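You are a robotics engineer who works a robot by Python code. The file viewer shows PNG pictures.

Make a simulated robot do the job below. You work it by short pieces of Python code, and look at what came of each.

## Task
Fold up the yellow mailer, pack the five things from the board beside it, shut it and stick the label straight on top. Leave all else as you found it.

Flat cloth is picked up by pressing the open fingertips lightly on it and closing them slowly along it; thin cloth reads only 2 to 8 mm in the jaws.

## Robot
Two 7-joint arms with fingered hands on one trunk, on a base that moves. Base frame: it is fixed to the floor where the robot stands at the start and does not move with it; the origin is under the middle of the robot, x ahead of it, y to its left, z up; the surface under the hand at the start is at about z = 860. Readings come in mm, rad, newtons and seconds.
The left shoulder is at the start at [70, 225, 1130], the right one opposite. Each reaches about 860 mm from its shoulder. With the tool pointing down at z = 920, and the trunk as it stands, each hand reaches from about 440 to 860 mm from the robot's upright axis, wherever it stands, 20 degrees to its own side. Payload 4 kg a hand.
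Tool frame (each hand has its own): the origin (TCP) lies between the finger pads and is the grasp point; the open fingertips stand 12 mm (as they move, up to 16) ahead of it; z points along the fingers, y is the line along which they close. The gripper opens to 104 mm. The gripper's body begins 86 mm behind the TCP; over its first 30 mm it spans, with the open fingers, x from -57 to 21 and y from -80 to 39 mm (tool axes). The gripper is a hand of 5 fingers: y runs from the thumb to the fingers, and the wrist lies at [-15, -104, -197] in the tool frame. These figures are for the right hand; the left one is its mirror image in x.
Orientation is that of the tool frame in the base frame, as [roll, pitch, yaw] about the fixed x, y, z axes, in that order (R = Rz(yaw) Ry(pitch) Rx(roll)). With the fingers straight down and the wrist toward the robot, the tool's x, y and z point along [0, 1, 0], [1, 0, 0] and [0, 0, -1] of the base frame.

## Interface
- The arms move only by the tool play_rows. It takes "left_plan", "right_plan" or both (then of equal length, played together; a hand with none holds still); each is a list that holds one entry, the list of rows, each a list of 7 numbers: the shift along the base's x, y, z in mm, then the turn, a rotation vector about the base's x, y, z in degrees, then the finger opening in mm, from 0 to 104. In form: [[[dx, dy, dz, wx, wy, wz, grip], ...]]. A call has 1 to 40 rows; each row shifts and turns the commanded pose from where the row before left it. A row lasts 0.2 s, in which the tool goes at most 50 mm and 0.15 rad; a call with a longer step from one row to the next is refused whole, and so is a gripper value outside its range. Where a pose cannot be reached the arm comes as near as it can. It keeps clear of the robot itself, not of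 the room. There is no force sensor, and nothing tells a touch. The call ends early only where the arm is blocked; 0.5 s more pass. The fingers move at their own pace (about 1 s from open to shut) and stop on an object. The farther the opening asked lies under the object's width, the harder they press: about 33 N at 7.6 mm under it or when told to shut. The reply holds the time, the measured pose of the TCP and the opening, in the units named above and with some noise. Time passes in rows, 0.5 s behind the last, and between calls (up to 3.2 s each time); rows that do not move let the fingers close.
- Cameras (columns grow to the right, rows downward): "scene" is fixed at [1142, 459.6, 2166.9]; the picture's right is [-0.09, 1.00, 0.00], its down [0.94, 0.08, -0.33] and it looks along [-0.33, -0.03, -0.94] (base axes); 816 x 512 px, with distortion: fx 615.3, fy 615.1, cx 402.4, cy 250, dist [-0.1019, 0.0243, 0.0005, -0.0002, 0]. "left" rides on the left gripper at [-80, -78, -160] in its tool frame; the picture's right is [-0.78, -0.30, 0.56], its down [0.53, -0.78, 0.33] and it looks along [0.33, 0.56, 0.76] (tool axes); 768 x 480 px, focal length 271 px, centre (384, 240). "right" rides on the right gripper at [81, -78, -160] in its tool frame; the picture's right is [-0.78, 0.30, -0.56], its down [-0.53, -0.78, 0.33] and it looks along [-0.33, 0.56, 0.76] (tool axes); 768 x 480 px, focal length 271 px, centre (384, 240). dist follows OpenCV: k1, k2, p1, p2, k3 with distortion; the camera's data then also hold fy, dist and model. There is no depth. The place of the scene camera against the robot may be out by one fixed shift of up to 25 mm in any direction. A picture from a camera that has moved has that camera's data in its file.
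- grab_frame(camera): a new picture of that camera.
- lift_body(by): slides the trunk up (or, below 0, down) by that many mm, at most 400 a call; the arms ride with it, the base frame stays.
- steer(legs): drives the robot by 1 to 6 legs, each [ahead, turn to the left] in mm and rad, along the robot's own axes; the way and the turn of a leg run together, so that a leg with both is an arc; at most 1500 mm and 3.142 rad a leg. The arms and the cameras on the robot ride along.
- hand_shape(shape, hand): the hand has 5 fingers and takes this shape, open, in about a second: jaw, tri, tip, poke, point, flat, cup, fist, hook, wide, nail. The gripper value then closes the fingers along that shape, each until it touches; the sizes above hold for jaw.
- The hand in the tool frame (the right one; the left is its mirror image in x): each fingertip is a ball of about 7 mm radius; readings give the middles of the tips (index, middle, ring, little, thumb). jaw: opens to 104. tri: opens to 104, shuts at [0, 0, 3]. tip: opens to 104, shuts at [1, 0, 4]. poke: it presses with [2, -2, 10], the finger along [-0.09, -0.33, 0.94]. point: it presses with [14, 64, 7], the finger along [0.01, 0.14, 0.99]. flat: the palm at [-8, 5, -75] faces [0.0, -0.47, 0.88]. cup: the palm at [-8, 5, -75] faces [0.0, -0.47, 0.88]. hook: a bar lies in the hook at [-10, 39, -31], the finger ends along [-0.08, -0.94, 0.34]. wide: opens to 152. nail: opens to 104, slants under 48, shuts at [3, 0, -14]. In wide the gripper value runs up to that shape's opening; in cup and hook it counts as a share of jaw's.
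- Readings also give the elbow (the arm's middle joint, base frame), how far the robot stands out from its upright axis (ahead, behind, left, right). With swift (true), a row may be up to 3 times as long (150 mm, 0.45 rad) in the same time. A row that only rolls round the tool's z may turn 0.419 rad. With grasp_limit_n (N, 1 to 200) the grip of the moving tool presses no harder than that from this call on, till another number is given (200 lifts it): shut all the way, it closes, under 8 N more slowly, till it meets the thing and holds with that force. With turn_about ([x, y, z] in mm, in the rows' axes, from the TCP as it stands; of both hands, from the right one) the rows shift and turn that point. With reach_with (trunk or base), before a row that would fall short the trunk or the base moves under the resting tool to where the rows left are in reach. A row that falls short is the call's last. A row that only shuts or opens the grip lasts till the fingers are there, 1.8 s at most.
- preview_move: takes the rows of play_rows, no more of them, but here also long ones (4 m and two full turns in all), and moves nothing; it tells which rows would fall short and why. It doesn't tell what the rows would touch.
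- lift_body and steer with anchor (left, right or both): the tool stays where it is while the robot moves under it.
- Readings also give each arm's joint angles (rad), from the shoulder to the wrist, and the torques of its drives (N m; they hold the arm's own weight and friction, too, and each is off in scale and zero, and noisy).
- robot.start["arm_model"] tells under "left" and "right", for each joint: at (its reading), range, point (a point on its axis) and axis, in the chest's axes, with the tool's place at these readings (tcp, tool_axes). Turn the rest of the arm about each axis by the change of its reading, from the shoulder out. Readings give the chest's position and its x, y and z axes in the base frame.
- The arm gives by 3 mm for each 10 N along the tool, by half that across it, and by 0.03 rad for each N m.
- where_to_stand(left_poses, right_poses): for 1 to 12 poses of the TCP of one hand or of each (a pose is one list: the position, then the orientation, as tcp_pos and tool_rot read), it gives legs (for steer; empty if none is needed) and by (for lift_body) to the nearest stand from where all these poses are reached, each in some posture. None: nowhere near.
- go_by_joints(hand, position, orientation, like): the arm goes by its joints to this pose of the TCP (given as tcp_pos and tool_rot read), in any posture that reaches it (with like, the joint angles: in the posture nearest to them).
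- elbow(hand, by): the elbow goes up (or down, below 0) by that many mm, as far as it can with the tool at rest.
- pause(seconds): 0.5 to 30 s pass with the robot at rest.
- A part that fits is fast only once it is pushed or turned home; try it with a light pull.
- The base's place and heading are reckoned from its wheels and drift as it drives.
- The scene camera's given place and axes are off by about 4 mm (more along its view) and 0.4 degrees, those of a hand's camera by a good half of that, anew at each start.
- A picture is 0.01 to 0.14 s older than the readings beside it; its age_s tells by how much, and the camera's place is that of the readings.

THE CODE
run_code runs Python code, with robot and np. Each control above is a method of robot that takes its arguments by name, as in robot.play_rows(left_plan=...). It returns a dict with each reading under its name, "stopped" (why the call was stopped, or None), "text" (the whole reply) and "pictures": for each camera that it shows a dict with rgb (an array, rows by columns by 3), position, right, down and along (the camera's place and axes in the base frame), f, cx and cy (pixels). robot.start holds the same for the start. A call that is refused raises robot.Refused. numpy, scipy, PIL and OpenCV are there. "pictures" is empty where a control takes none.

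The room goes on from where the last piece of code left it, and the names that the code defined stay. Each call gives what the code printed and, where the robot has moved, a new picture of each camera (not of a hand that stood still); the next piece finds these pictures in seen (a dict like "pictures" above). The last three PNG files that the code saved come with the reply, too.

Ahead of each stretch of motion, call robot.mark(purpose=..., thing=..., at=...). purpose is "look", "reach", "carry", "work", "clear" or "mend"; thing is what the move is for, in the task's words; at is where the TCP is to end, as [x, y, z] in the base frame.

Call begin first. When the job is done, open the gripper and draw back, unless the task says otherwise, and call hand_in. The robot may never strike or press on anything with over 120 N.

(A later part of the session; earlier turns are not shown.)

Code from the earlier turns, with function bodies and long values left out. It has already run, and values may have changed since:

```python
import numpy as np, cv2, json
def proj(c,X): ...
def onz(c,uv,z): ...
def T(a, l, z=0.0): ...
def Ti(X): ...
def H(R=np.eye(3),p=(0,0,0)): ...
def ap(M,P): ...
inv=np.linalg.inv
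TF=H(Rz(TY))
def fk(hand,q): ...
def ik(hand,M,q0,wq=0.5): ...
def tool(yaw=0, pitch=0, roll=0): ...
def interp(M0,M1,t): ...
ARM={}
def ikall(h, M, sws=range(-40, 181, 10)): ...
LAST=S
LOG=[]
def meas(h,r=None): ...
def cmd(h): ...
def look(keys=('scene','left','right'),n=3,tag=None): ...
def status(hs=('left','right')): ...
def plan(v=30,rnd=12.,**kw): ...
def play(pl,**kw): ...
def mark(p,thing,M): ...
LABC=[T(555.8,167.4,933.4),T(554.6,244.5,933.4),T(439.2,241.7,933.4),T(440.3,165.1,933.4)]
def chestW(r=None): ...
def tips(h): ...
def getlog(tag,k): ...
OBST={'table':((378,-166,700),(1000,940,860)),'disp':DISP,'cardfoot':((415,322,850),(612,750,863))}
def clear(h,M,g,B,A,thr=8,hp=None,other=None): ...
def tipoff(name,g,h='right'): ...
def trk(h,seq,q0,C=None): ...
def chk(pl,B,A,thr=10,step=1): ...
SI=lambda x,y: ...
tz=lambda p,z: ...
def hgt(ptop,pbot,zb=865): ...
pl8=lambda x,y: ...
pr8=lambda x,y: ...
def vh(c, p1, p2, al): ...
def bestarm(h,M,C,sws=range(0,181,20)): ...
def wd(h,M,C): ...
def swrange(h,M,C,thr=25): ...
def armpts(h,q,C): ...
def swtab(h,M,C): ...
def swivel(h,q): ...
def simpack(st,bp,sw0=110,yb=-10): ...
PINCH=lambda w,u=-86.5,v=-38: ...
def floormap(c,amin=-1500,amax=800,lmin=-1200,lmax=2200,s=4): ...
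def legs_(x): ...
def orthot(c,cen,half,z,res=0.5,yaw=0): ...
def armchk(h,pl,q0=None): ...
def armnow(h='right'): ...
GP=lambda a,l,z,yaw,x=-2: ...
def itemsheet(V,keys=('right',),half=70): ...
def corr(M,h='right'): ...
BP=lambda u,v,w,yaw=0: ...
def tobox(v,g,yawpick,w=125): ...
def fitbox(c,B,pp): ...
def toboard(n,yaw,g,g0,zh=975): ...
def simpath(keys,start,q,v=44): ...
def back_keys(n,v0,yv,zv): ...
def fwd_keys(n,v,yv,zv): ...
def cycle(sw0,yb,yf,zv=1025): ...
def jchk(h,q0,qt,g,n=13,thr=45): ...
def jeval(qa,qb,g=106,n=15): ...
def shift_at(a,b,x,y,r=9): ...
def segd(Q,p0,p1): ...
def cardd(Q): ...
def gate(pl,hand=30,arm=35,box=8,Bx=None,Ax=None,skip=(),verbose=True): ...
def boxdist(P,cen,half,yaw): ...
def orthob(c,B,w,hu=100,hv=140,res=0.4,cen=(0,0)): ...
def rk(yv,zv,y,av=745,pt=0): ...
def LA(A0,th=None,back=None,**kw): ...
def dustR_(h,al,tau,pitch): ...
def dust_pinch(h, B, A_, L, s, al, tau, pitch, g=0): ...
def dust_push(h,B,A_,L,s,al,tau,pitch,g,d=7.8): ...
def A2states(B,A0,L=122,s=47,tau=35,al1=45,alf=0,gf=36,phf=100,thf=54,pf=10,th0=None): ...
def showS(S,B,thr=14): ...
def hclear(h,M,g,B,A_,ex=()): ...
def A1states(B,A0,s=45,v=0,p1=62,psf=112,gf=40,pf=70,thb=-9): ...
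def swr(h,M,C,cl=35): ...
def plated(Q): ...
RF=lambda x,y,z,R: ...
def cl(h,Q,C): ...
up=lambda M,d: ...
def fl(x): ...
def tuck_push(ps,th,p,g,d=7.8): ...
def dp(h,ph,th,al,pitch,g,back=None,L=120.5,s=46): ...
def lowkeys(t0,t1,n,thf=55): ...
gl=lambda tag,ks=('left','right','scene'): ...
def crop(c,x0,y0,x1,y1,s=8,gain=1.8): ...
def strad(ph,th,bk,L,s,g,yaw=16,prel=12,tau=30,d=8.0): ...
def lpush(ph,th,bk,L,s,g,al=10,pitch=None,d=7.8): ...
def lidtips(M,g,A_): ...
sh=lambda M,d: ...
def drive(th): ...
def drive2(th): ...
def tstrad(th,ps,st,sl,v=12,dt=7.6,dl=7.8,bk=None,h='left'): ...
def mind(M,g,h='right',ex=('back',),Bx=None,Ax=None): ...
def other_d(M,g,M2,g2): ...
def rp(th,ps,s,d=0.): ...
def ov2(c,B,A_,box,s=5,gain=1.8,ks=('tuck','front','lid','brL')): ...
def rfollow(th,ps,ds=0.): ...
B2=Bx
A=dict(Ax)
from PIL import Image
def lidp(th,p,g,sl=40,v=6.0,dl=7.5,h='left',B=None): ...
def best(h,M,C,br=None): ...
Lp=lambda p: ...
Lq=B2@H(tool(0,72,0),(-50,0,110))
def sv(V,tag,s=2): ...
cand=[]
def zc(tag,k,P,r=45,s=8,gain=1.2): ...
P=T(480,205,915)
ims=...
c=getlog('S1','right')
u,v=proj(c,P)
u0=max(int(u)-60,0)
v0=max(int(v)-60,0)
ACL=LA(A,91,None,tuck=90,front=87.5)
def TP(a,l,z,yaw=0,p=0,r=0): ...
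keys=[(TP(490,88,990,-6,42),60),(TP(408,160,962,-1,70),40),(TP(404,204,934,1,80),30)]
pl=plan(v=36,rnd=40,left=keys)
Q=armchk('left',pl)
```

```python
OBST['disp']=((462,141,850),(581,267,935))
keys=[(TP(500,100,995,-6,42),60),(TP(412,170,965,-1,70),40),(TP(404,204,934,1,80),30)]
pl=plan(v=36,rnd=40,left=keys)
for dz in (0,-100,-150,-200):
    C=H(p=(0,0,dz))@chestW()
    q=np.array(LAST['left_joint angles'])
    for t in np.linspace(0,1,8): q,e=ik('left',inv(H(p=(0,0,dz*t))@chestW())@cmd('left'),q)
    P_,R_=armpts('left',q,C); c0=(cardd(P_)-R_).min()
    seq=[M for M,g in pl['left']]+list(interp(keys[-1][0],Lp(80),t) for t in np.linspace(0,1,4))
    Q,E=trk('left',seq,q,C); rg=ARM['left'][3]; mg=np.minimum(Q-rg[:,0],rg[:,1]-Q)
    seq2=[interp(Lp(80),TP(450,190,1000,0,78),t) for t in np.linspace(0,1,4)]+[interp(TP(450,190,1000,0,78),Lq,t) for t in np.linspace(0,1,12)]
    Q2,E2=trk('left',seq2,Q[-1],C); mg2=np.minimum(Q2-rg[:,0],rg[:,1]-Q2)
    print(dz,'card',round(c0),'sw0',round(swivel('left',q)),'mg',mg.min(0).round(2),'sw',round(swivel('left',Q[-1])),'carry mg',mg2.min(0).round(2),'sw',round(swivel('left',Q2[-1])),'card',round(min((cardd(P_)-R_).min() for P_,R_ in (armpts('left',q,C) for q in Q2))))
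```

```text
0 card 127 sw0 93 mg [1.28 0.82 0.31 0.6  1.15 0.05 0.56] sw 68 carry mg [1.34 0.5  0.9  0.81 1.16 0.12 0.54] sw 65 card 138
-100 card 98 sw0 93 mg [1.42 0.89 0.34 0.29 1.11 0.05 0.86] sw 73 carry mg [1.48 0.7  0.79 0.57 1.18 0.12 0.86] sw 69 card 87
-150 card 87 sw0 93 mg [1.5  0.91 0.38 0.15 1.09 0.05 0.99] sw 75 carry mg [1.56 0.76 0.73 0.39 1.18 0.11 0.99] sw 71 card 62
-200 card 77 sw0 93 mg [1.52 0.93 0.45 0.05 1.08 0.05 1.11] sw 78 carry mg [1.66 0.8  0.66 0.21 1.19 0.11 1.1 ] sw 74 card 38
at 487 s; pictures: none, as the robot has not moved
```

```python
Mpre=TP(400,204,944,1,78); C=chestW()
sol=[s for s in ikall('left',inv(C)@Mpre,range(0,81,10)) if s[1][5]<0]
for s in sol: print(s[0],s[1].round(2),round(s[3],2),Ti(ap(C,s[2])).round())
qt=[s for s in sol if s[0]==40][0][1]; q0=np.array(LAST['left_joint angles'])
for t in np.linspace(0,1,15):
    q=q0*(1-t)+qt*t; F,pts=fk('left',q); M=C@F; P_,R_=armpts('left',q,C)
    print(round(t,2),Ti(M[:3,3]).round(),'zdir',(inv(TF)@M)[:3,2].round(2),'arm-card',round((cardd(P_)-R_).min()),clear('left',M,78,B2,ACL,thr=45,other=('right',meas('right'),36)))
```

```text
0 [-0.35  0.37 -0.79  1.27 -2.34 -1.49  2.57] 0.43 [  60.  370. 1122.]
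10 [-0.27  0.44 -0.96  1.27 -2.2  -1.57  2.5 ] 0.43 [  85.  387. 1122.]
20 [-0.17  0.49 -1.15  1.27 -2.07 -1.66  2.44] 0.34 [ 112.  399. 1123.]
30 [-0.06  0.52 -1.34  1.27 -1.93 -1.76  2.4 ] 0.25 [ 142.  406. 1124.]
40 [ 0.05  0.53 -1.54  1.27 -1.8  -1.86  2.36] 0.15 [ 172.  408. 1126.]
50 [ 0.17  0.52 -1.75  1.27 -1.67 -1.97  2.35] 0.04 [ 201.  405. 1128.]
0.0 [603.  44. 972.] zdir [ 0.31 -0.05 -0.95] arm-card 127 front:miT44 lid:miT41
0.07 [608.  56. 963.] zdir [ 0.38 -0.04 -0.93] arm-card 124 front:miT40 lid:miT36 tuck:miT41
0.14 [611.  68. 956.] zdir [ 0.45 -0.02 -0.89] arm-card 124 front:miT36 lid:miT32 tuck:miT37 OTHER:cam36
0.21 [610.  82. 949.] zdir [ 0.51 -0.   -0.86] arm-card 125 front:miT31 lid:miT29 tuck:miT32 feL:riT45 outL:riT44 brL:riT40 inL:riT40 dustL:riT41 OTHER:cam28
0.29 [607.  97. 943.] zdir [ 0.58  0.02 -0.82] arm-card 127 front:miT25 lid:miT26 tuck:miT28 feL:riT35 outL:riT34 brL:riT30 inL:riT31 dustL:riT33 disp:thT36 OTHER:cam24
0.36 [600. 112. 939.] zdir [ 0.64  0.04 -0.77] arm-card 130 front:miT23 lid:ixT26 tuck:ixT27 feL:riT30 outL:riT29 brL:miT27 inL:miT27 dustL:miT31 table:thT40 disp:thT22 OTHER:cam24
0.43 [590. 127. 936.] zdir [ 0.69  0.07 -0.72] arm-card 134 front:ixT25 lid:ixT30 tuck:ixT30 feL:miT30 outL:miT29 brL:miT30 inL:miT31 dustL:ixT37 table:thT33 disp:thT9 label:wrist29 OTHER:cam28
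0.5 [577. 141. 933.] zdir [ 0.75  0.09 -0.66] arm-card 139 front:ixT35 lid:ixT42 tuck:ixT42 feL:ixT39 outL:ixT40 brL:ixT41 inL:ixT41 table:thT29 disp:thT-5 label:wrist13 OTHER:cam37
0.57 [560. 154. 932.] zdir [ 0.79  0.1  -0.6 ] arm-card 144 table:thT25 disp:thP-14 label:wrist8
0.64 [541. 167. 932.] zdir [ 0.84  0.11 -0.53] arm-card 150 table:thT23 disp:thP-15 label:thP-2
0.71 [518. 177. 932.] zdir [ 0.88  0.11 -0.47] arm-card 158 table:thT22 disp:thM-10 label:thP-12
0.79 [493. 186. 934.] zdir [ 0.91  0.11 -0.4 ] arm-card 165 table:thT23 disp:thT-8 label:thP8
0.86 [465. 194. 937.] zdir [ 0.94  0.09 -0.33] arm-card 175 table:thT24 disp:thT3 label:thM24
0.93 [434. 200. 940.] zdir [ 0.96  0.06 -0.27] arm-card 190 table:thT27 disp:thT31 label:thT33
1.0 [400. 204. 944.] zdir [ 0.98  0.02 -0.21] arm-card 209 table:thT30
at 487 s; pictures: none, as the robot has not moved
```

```python
keys=[(TP(500,100,995,-9,40),60),(TP(416,168,962,-4,68),40),(TP(406,204,934,1,78),30)]
pl=plan(v=34,rnd=40,left=keys); print(len(pl['left']))
chk(pl,B2,ACL,thr=30)
if gate(pl,Bx=B2,Ax=ACL):
    mark('reach','label',keys[-1][0]); r=play(pl); status()
    V=look(tag='lab0')
    Image.fromarray(crop(V['left'],280,130,640,400,s=4,gain=1.5)).save('/tmp/a.png')
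```

```text
11
0  | l [-121.   24.  112.] 
1  | l [-143.   32.  117.] OTHER:cam29
2  | l [-170.   41.  122.] OTHER:cam18
3  | l [-198.   51.  126.] OTHER:cam20
4  | l [-224.   62.  126.] 
5  | l [-249.   74.  122.] disp:thT19
6  | l [-274.   87.  114.] disp:thT19 label:thT20
7  | l [-296.  102.  104.] label:thT9
8  | l [-314.  119.   91.] label:thT19
9  | l [-326.  134.   80.] label:miT27
10  | l [-332.  143.   73.] label:miT25
left arm-card 130 hand-card 93 disp 19 box (43, 'front:miT') ikerr 0.0 sw 54 q [ 0.17  0.5  -1.73  1.2  -1.66 -1.96  2.39]
t 489.8 stopped None
left T [405.4 204.9 933.9] err [-0.8  0.6 -0.1] rot err [-0.1 -0.2  0.1] grip 30.3 q [ 0.14  0.5  -1.7   1.21 -1.69 -1.94  2.39] elbow [ 197.  402. 1123.]
right T [ 542.2 -129.1  992.2] err [ 1.5 -0.2 -0.8] rot err [-0.1  0.1 -0.1] grip 37.8 q [ 0.7   0.68 -1.91  1.77  2.11  1.55 -0.92] elbow [ 296. -391. 1209.]
at 490 s; pictures: scene, left, a.png
```

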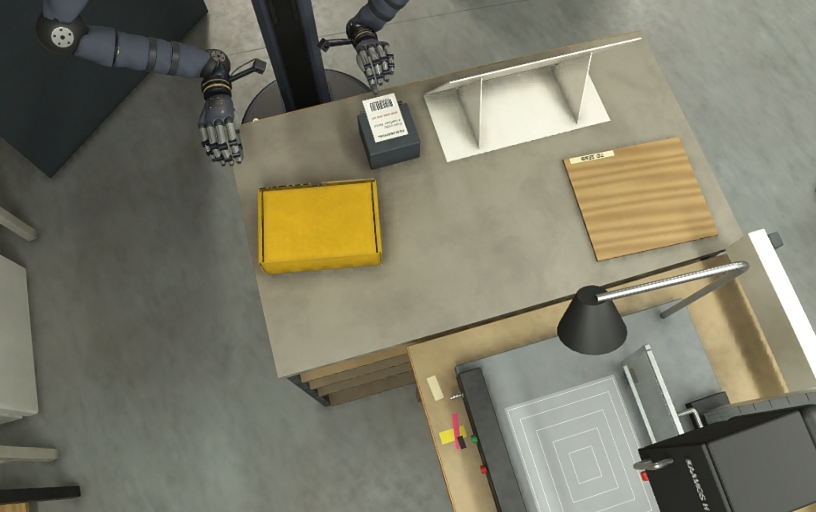

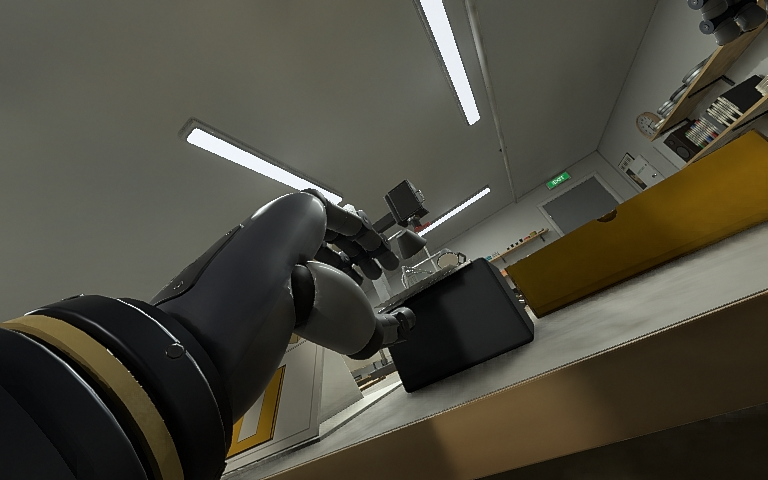

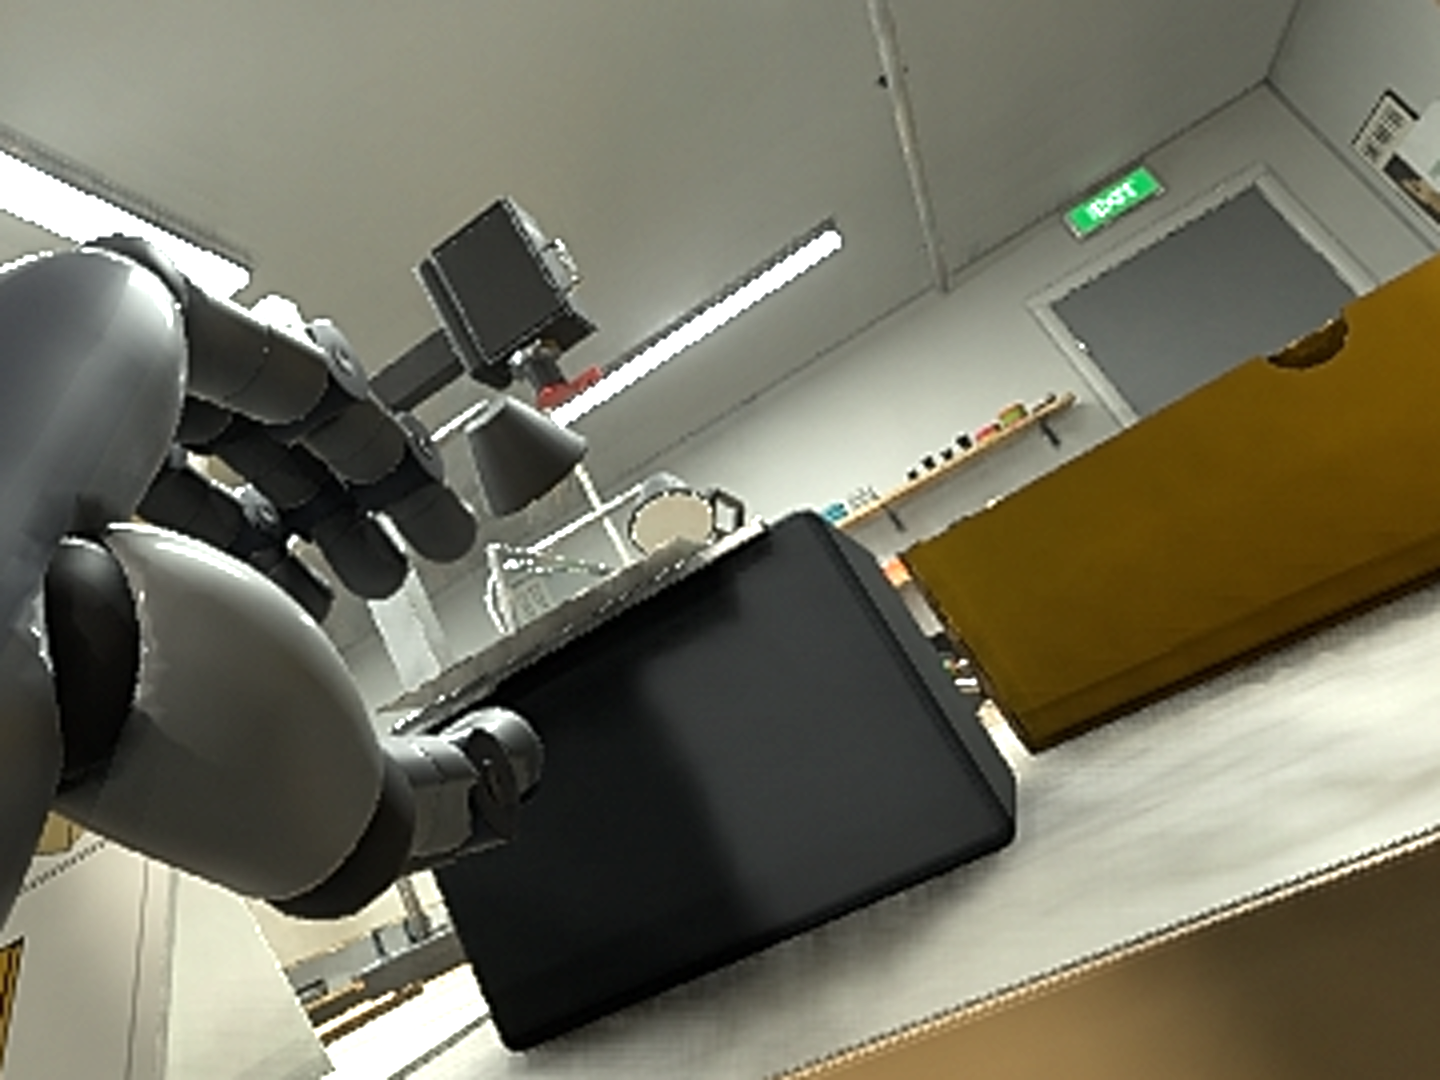

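```python
def marks(c,pts,box,s=10,gain=1.6):
    im=crop(c,*box,s=s,gain=gain).copy()
    for X in pts:
        q=(proj(c,np.array(X,float))-np.array(box[:2])+0.5)*s-0.5
        if np.isfinite(q).all(): cv2.drawMarker(im,tuple(q.round().astype(int)),(255,0,255),cv2.MARKER_CROSS,14,1)
    return im
Image.fromarray(marks(V['left'],LABC,(360,245,500,325),s=11)).save('/tmp/a.png')
Image.fromarray(V['right']['rgb']).save('/tmp/b.png')
print(proj(V['right'],np.array(LABC)))
Image.fromarray(marks(V['scene'],LABC,(350,60,430,150),s=11,gain=1)).save('/tmp/c.png')
```

```text
[[-370.54231066   95.97696756]
 [-927.9186066   -99.19038217]
 [          nan           nan]
 [          nan           nan]]
at 490 s; pictures: a.png, b.png, c.png
```

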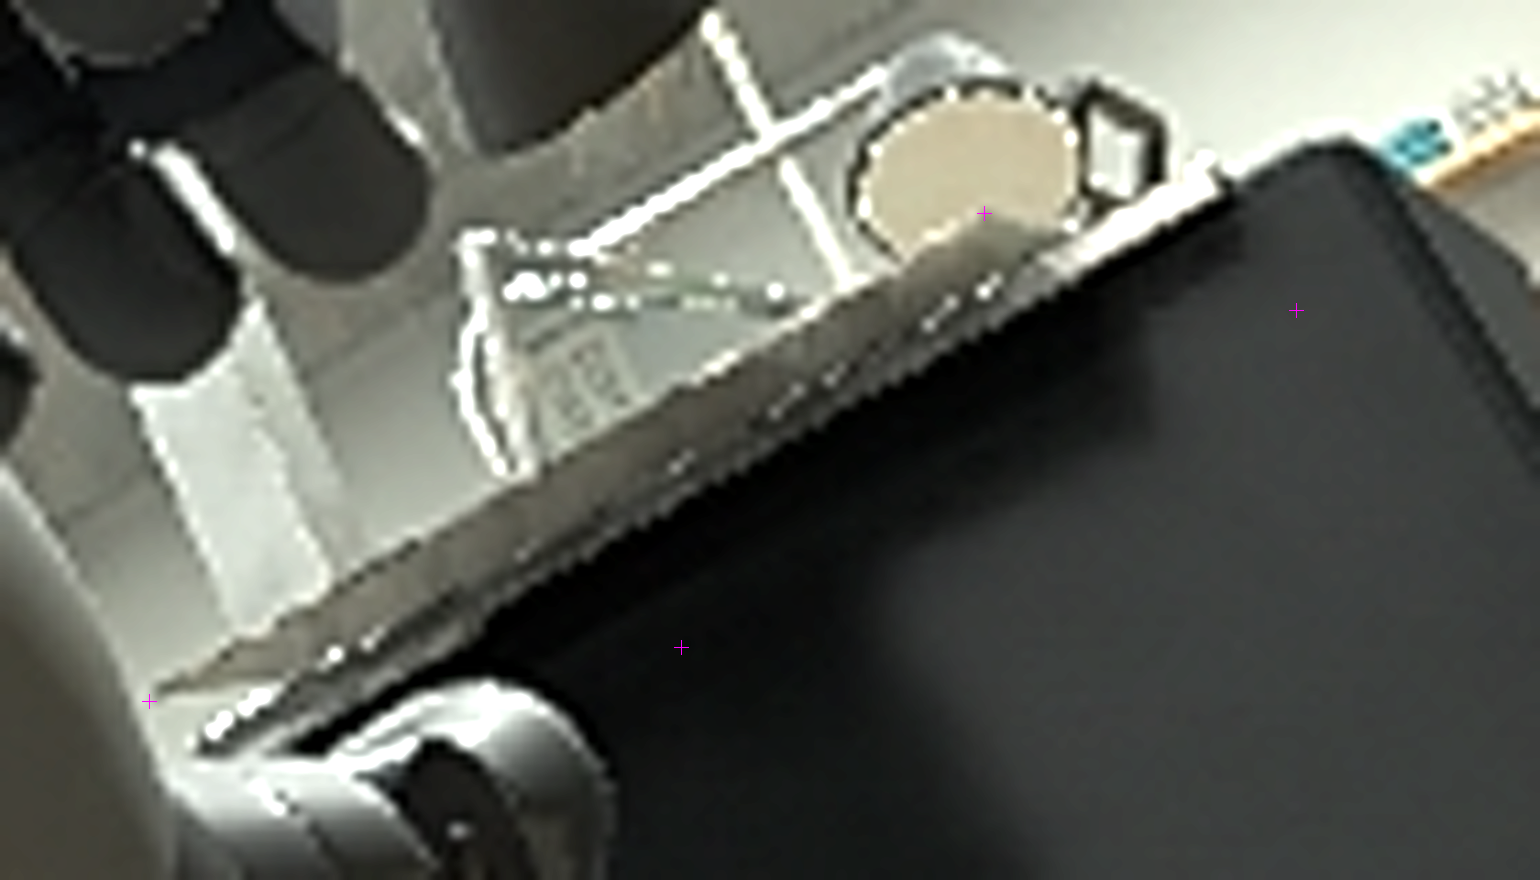

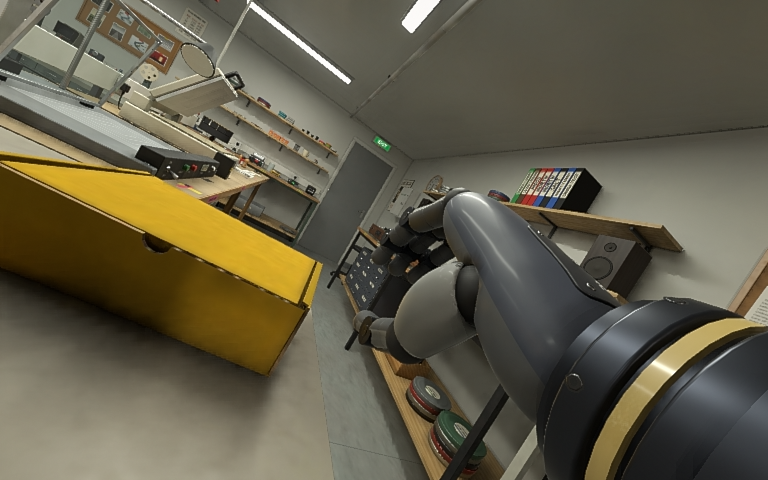

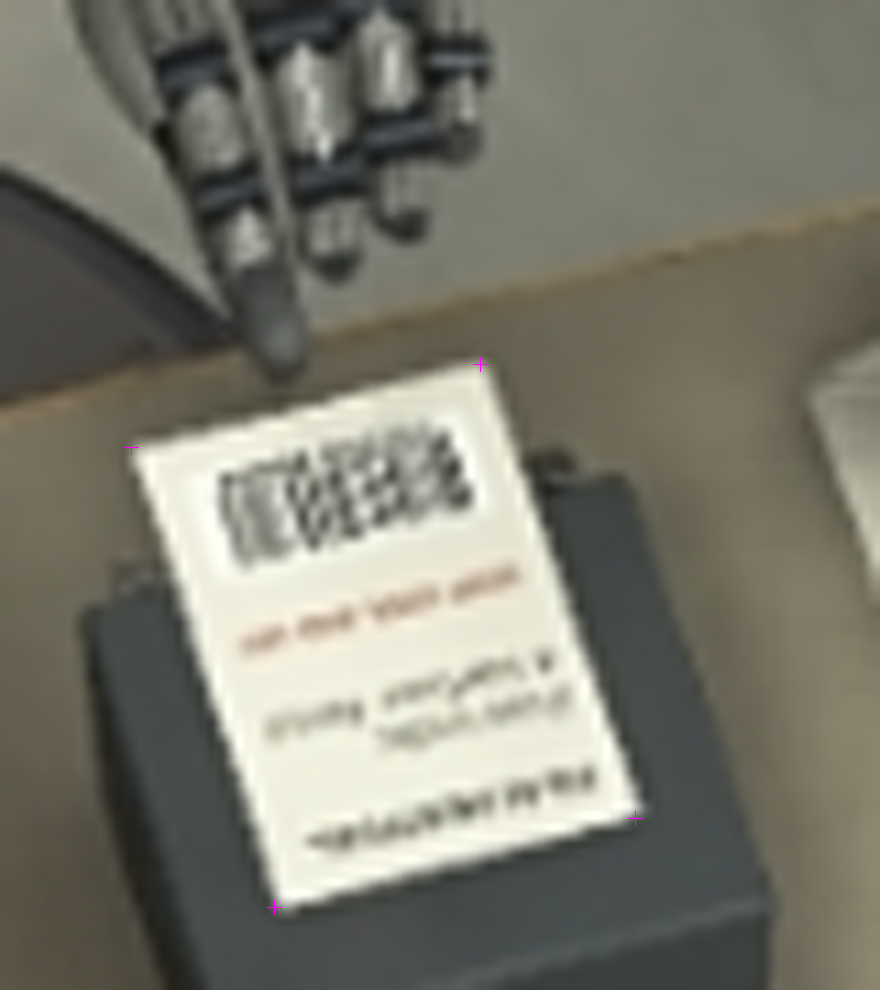

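```python
for g in (30,15,0): print(g,[ (tool(0,78,0)@tipoff(n,g,'left')).round(1) for n in ('th','ix','mi','ri')])
Mg=TP(451,203,934.7,1,78)
pl=plan(v=12,rnd=5,left=[(interp(cmd('left'),Mg,0.6),26),(Mg,18)]); print(len(pl['left']))
if gate(pl,Bx=B2,Ax=ACL,skip=('disp',)):
    mark('reach','label',Mg); r=play(pl,grasp_limit_n=28); status(('left',)); print([Ti(x).round(1) for x in tips('left')])
    V=look(('left','scene'),tag='lab1')
    Image.fromarray(marks(V['left'],LABC,(310,200,510,350),s=8)).save('/tmp/a.png')
    Image.fromarray(marks(V['scene'],LABC,(350,60,430,150),s=11,gain=1)).save('/tmp/c.png')
```

```text
30 [array([ -1.9,   0. , -23.1]), array([ 8.4, -6. , 20.7]), array([ 8.7, 11. , 20.6]), array([ 5. , 27.3, 22.4])]
15 [array([ -0.3,   0. , -15.8]), array([ 6.9, -6. , 13.4]), array([ 7.1, 11. , 13.3]), array([ 3.4, 27.1, 15.1])]
0 [array([ 1.3,  0. , -8.4]), array([ 5.4, -6. ,  6. ]), array([ 5.4, 11. ,  6. ]), array([ 1.7, 27. ,  7.8])]
6
left arm-card 163 hand-card 74 disp 4 box (185, 'front:ixT') ikerr 0.0 sw 70 q [ 0.21  0.5  -1.67  1.19 -1.64 -1.86  2.42]
t 491.6 stopped None
left T [449.7 203.7 935.4] err [-1.5  0.2  0.7] rot err [-0.1 -0.2 -0. ] grip 15.9 q [ 0.13  0.5  -1.53  1.19 -1.74 -1.8   2.43] elbow [ 194.  397. 1121.]
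[array([456.8, 197.5, 950.1]), array([456.2, 214.7, 949.9]), array([452.7, 231.4, 951.6]), array([441.2, 245.4, 956.4]), array([448.4, 203.1, 918. ])]
at 492 s; pictures: scene, left, a.png, c.png
```

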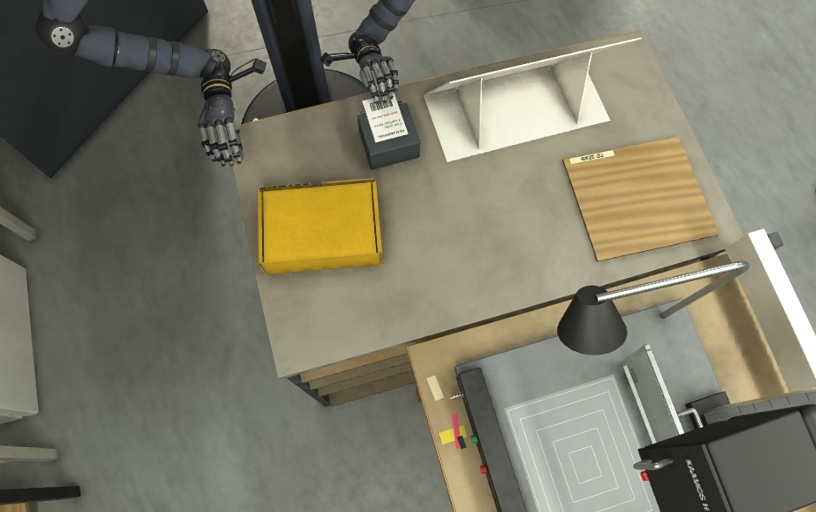

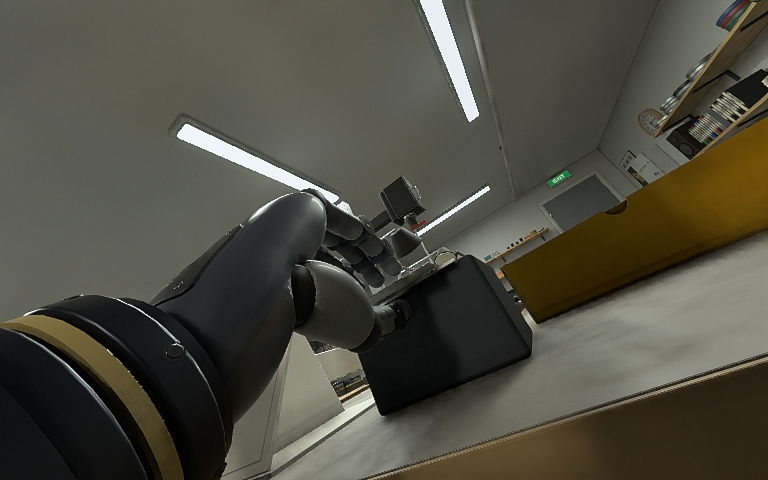

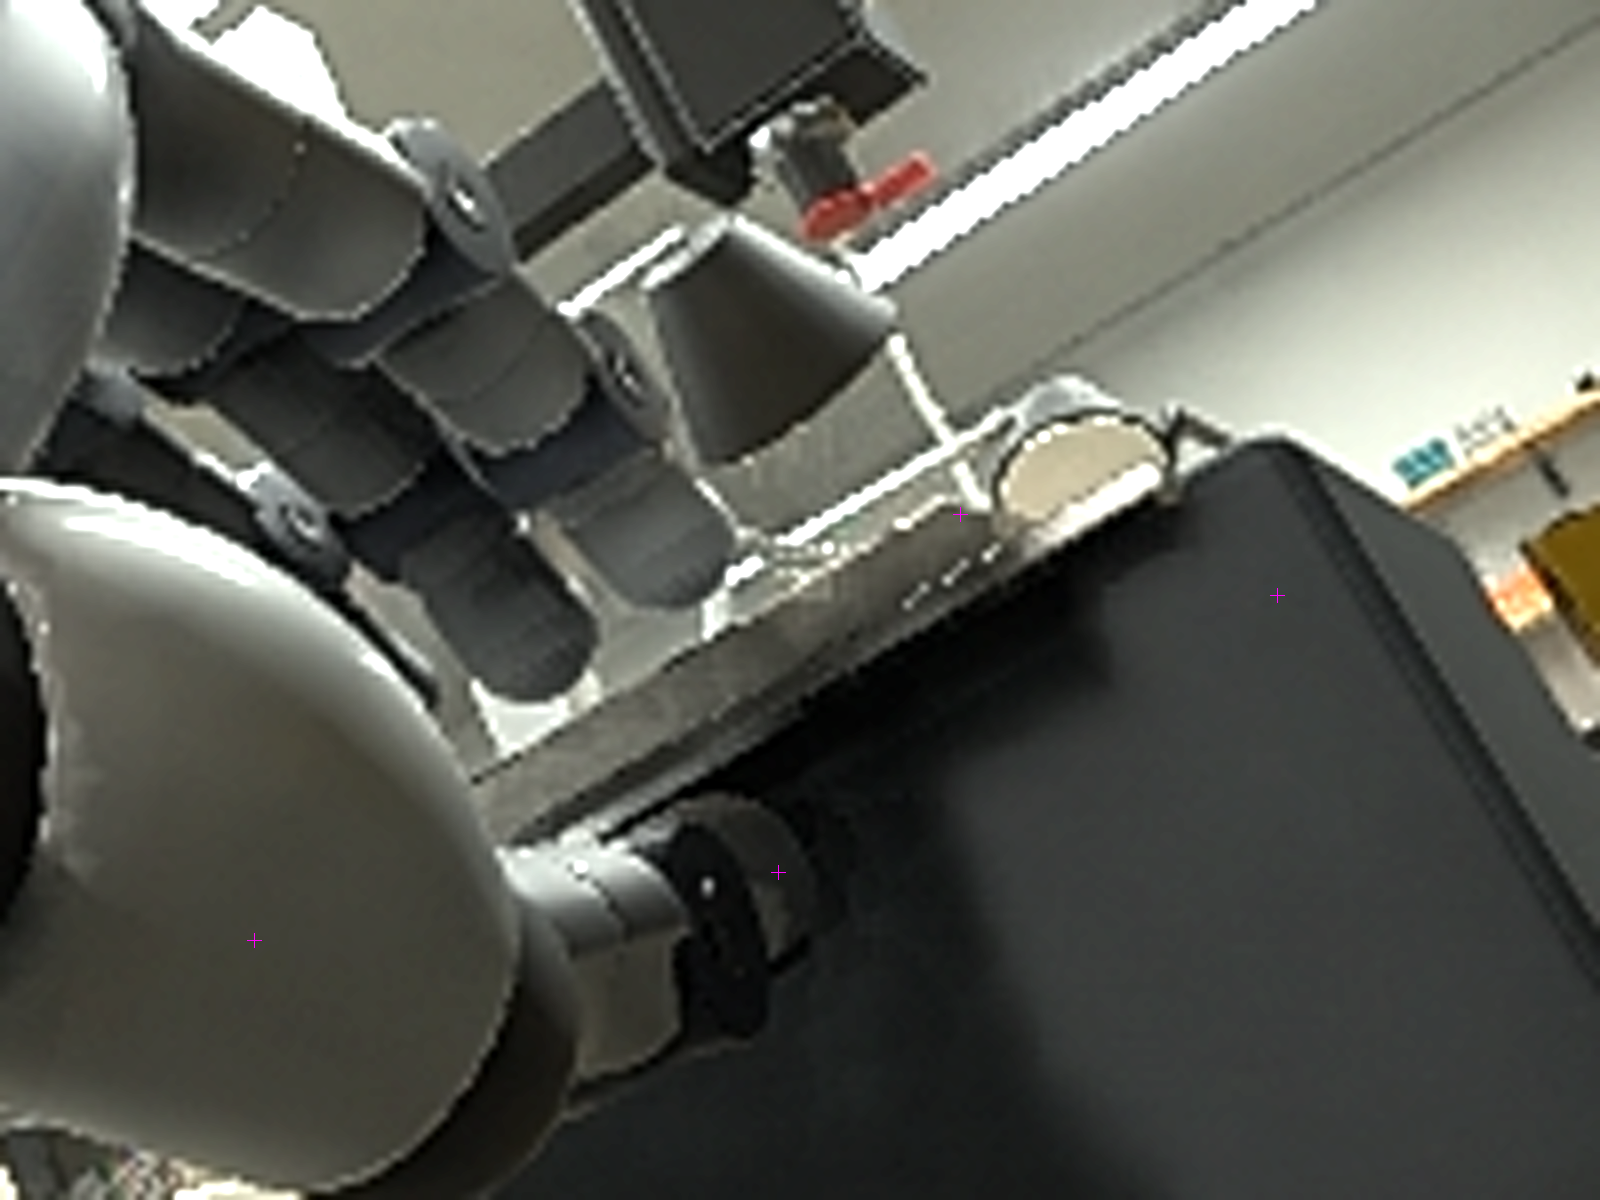

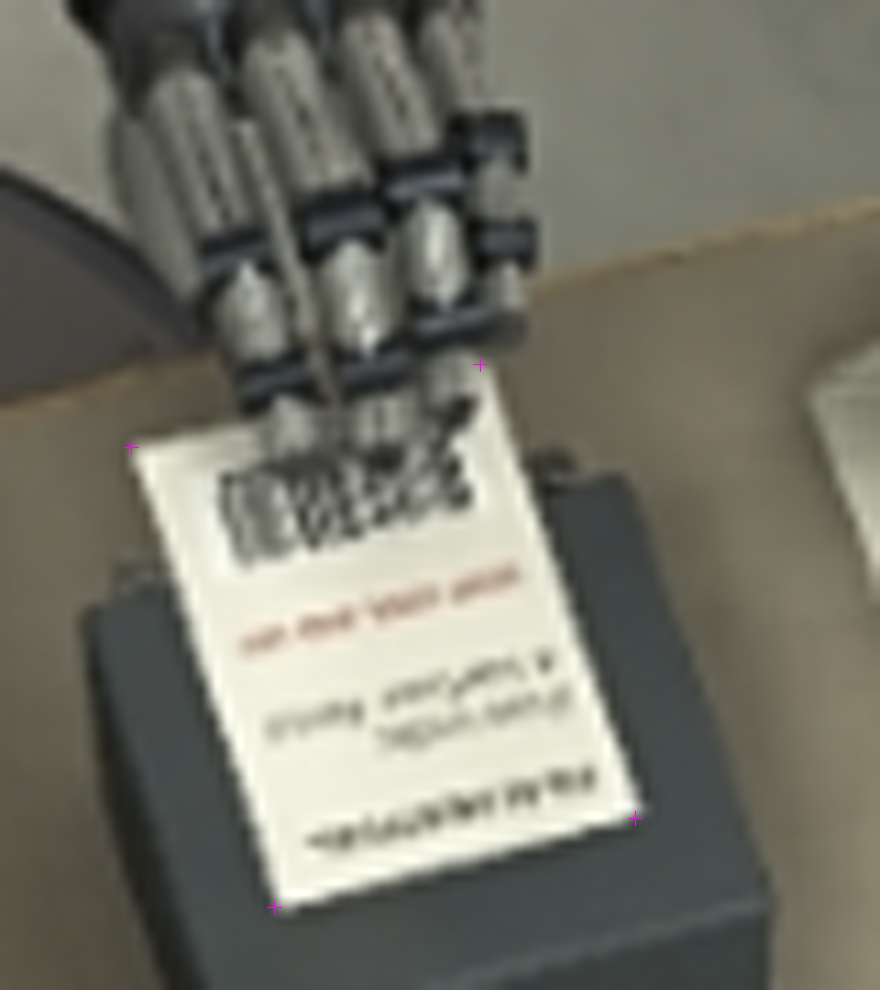

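```python
Mg=TP(453,203,934.6,1,78)
mark('reach','label',Mg)
r=play({'left':[(Mg,12),(Mg,0),(Mg,0)]},grasp_limit_n=28); status(('left',)); print([Ti(x).round(1) for x in tips('left')]); print(r['text'][:300])
V=look(('left','scene'),tag='lab2')
Image.fromarray(marks(V['left'],LABC,(310,200,510,350),s=8)).save('/tmp/a.png')
Image.fromarray(marks(V['scene'],LABC,(350,60,430,150),s=11,gain=1)).save('/tmp/c.png')
```

```text
t 493.2 stopped None
left T [452.2 204.6 935.3] err [-1.3  1.2  0.7] rot err [ 0.2 -0.3  0.1] grip 0.1 q [ 0.14  0.49 -1.52  1.18 -1.74 -1.8   2.43] elbow [ 198.  397. 1122.]
[array([457.5, 196.6, 939.3]), array([457.5, 215.4, 940.2]), array([453.3, 232.6, 939.3]), array([439.8, 246.6, 941.4]), array([452.8, 203.3, 930.3])]
t: 493.2
left_tcp_pos: [352.8, 354.4, 935.3]
left_tool_rot: [1.775, -0.001, 1.939]
left_grip_width: 0.1
left_shape: jaw
left_fingertips: [[-8.1, 5.0, 4.2], [10.7, 5.9, 4.4], [28.0, 4.2, 0.8], [42.3, 3.6, -12.6], [-1.3, -4.8, 1.5]]
left_joint angles: [0.138, 0.494, -1.525, 1.178, -1.744, -1.798, 2.42
at 493 s; pictures: scene, left, a.png, c.png
```

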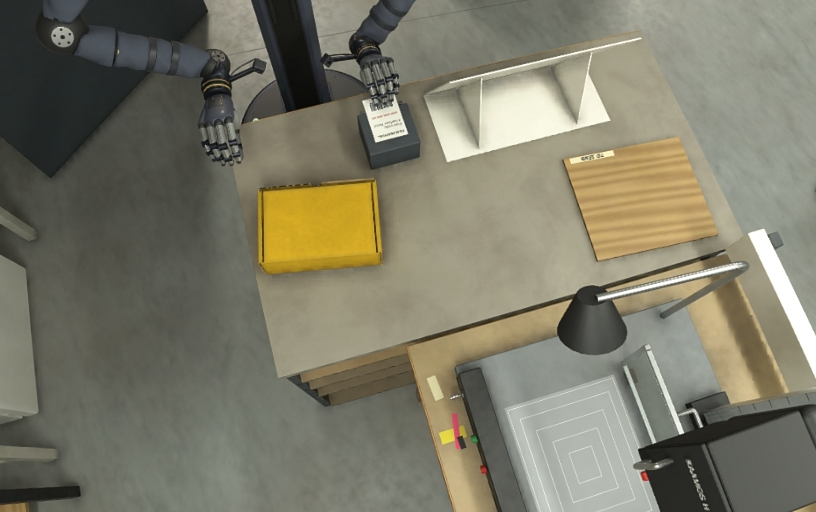

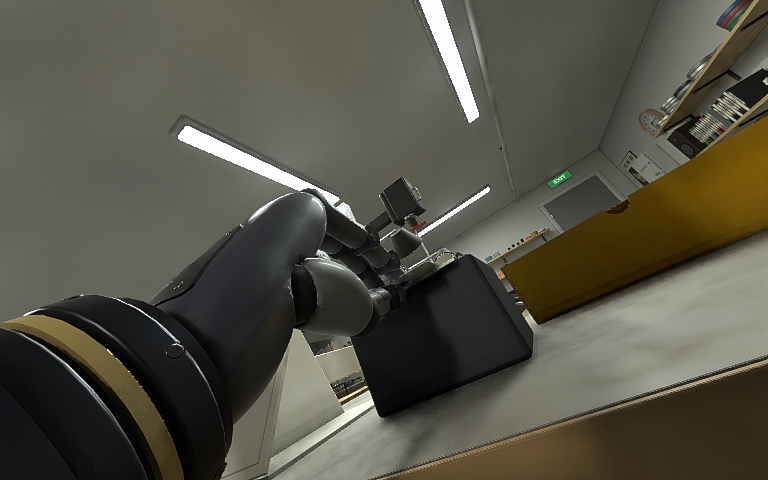

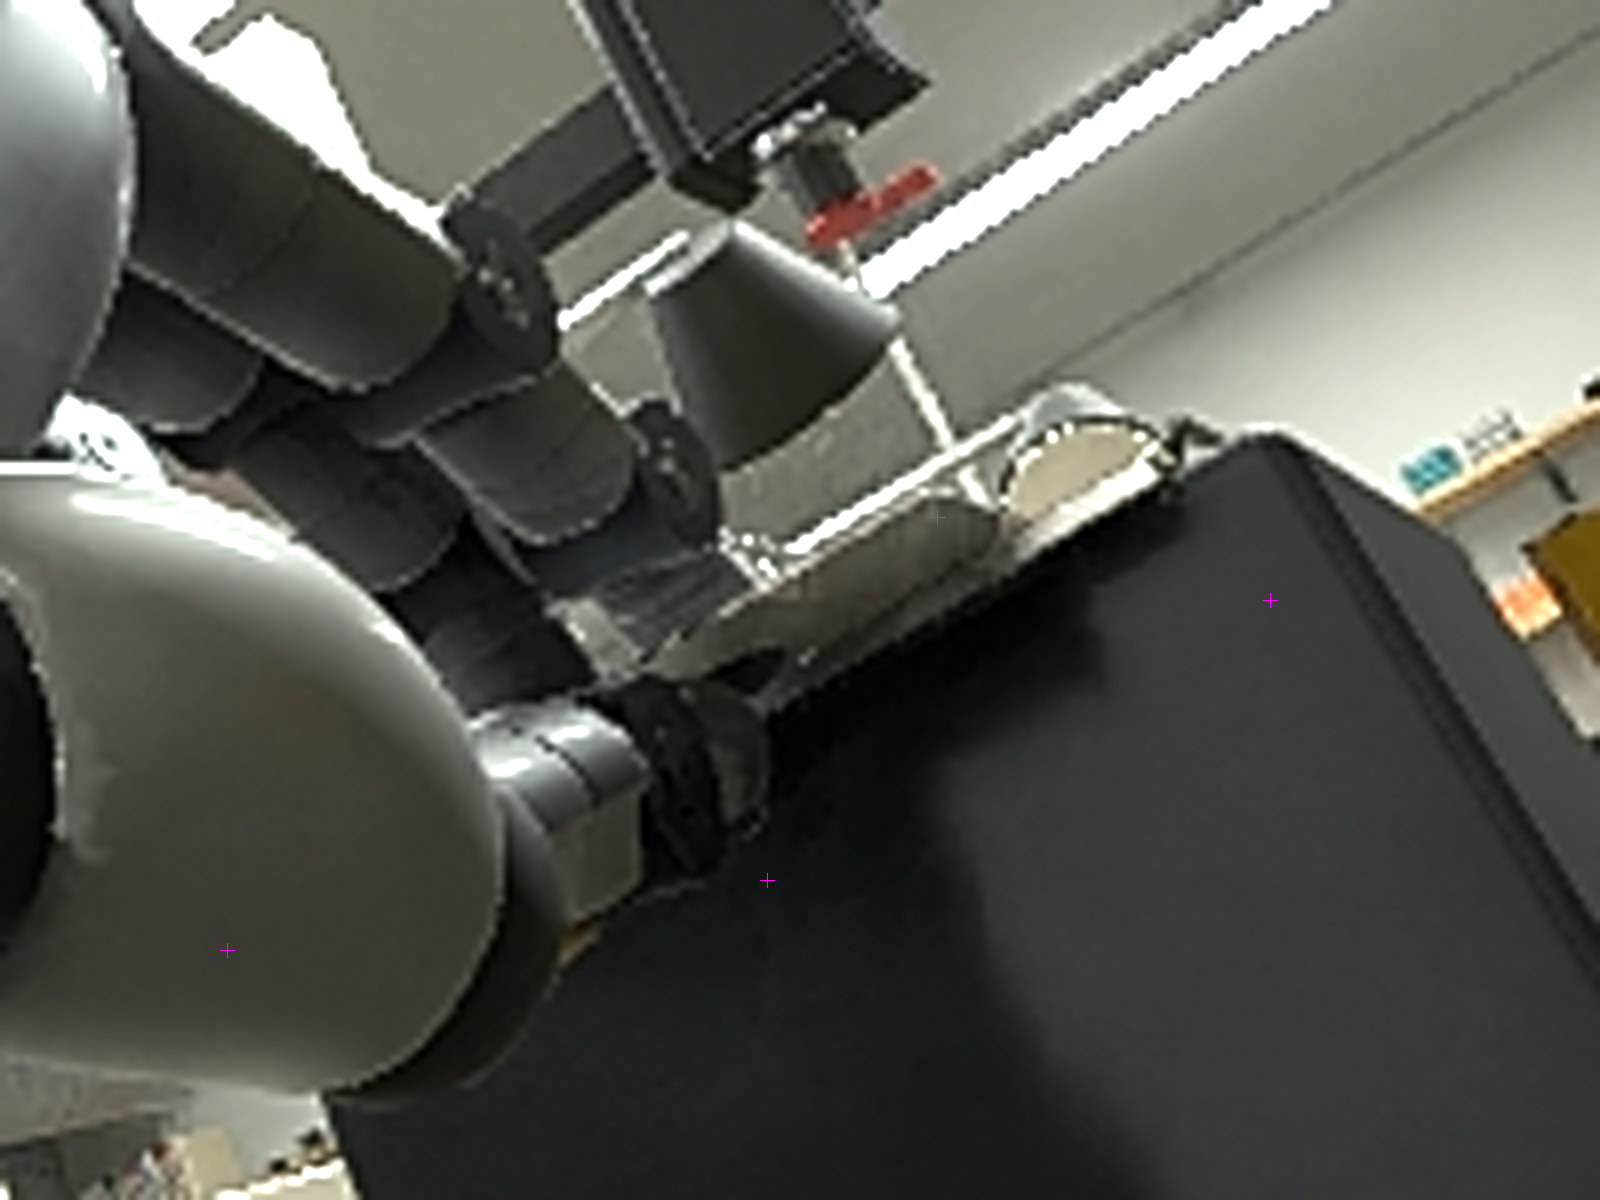

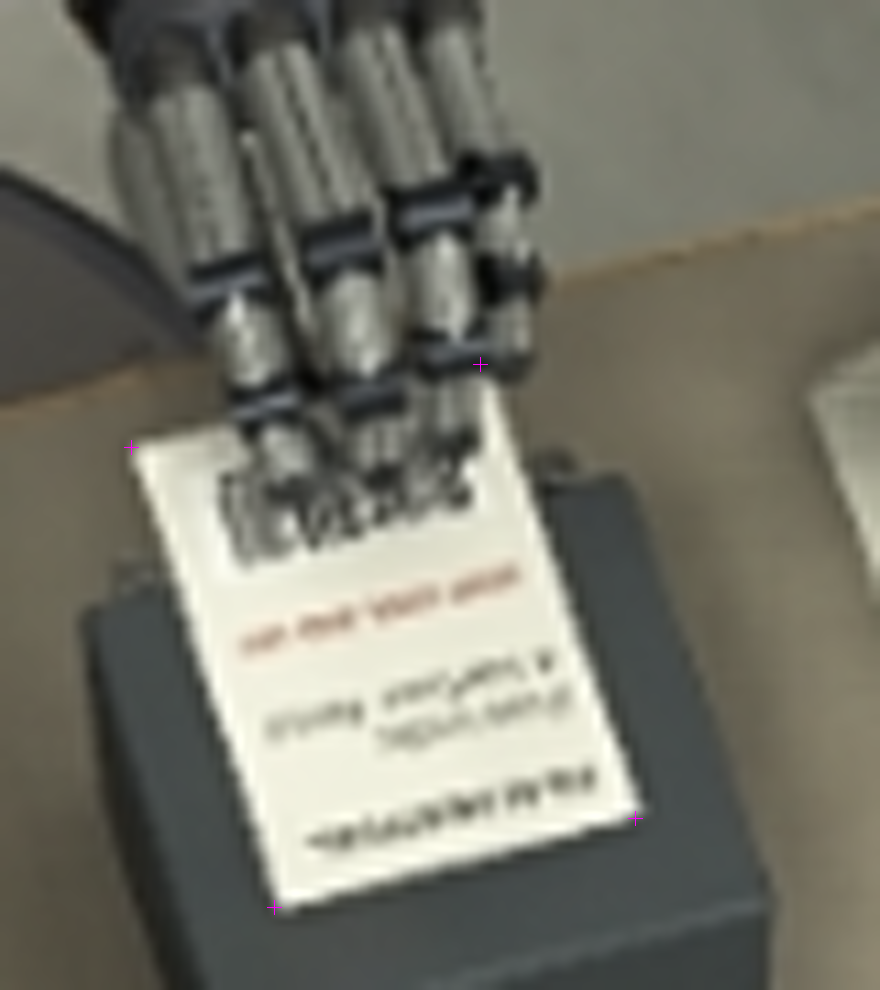

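```python
M1=TP(440,203,950,1,78)
pl=plan(v=4,rnd=5,left=[(M1,0)]); print(len(pl['left']))
mark('carry','label',M1)
r=play(pl); status(('left',)); print(LAST['left_fingertips'])
V=look(('left','scene'),tag='lab3')
Image.fromarray(marks(V['left'],LABC,(330,210,530,360),s=8)).save('/tmp/a.png')
Image.fromarray(marks(V['scene'],LABC,(350,60,430,150),s=11,gain=1)).save('/tmp/c.png')
```

```text
8
t 495.2 stopped None
left T [439.7 203.9 951. ] err [-0.6  0.8  1. ] rot err [-0.1 -0.1  0.3] grip 0.1 q [ 0.08  0.54 -1.46  1.28 -1.8  -1.77  2.38] elbow [ 179.  414. 1126.]
[[-6.8, 4.7, 4.5], [7.7, 6.9, 4.1], [27.3, -0.5, -1.8], [42.2, 0.6, -13.1], [-0.8, -3.1, 1.7]]
at 495 s; pictures: scene, left, a.png, c.png
```

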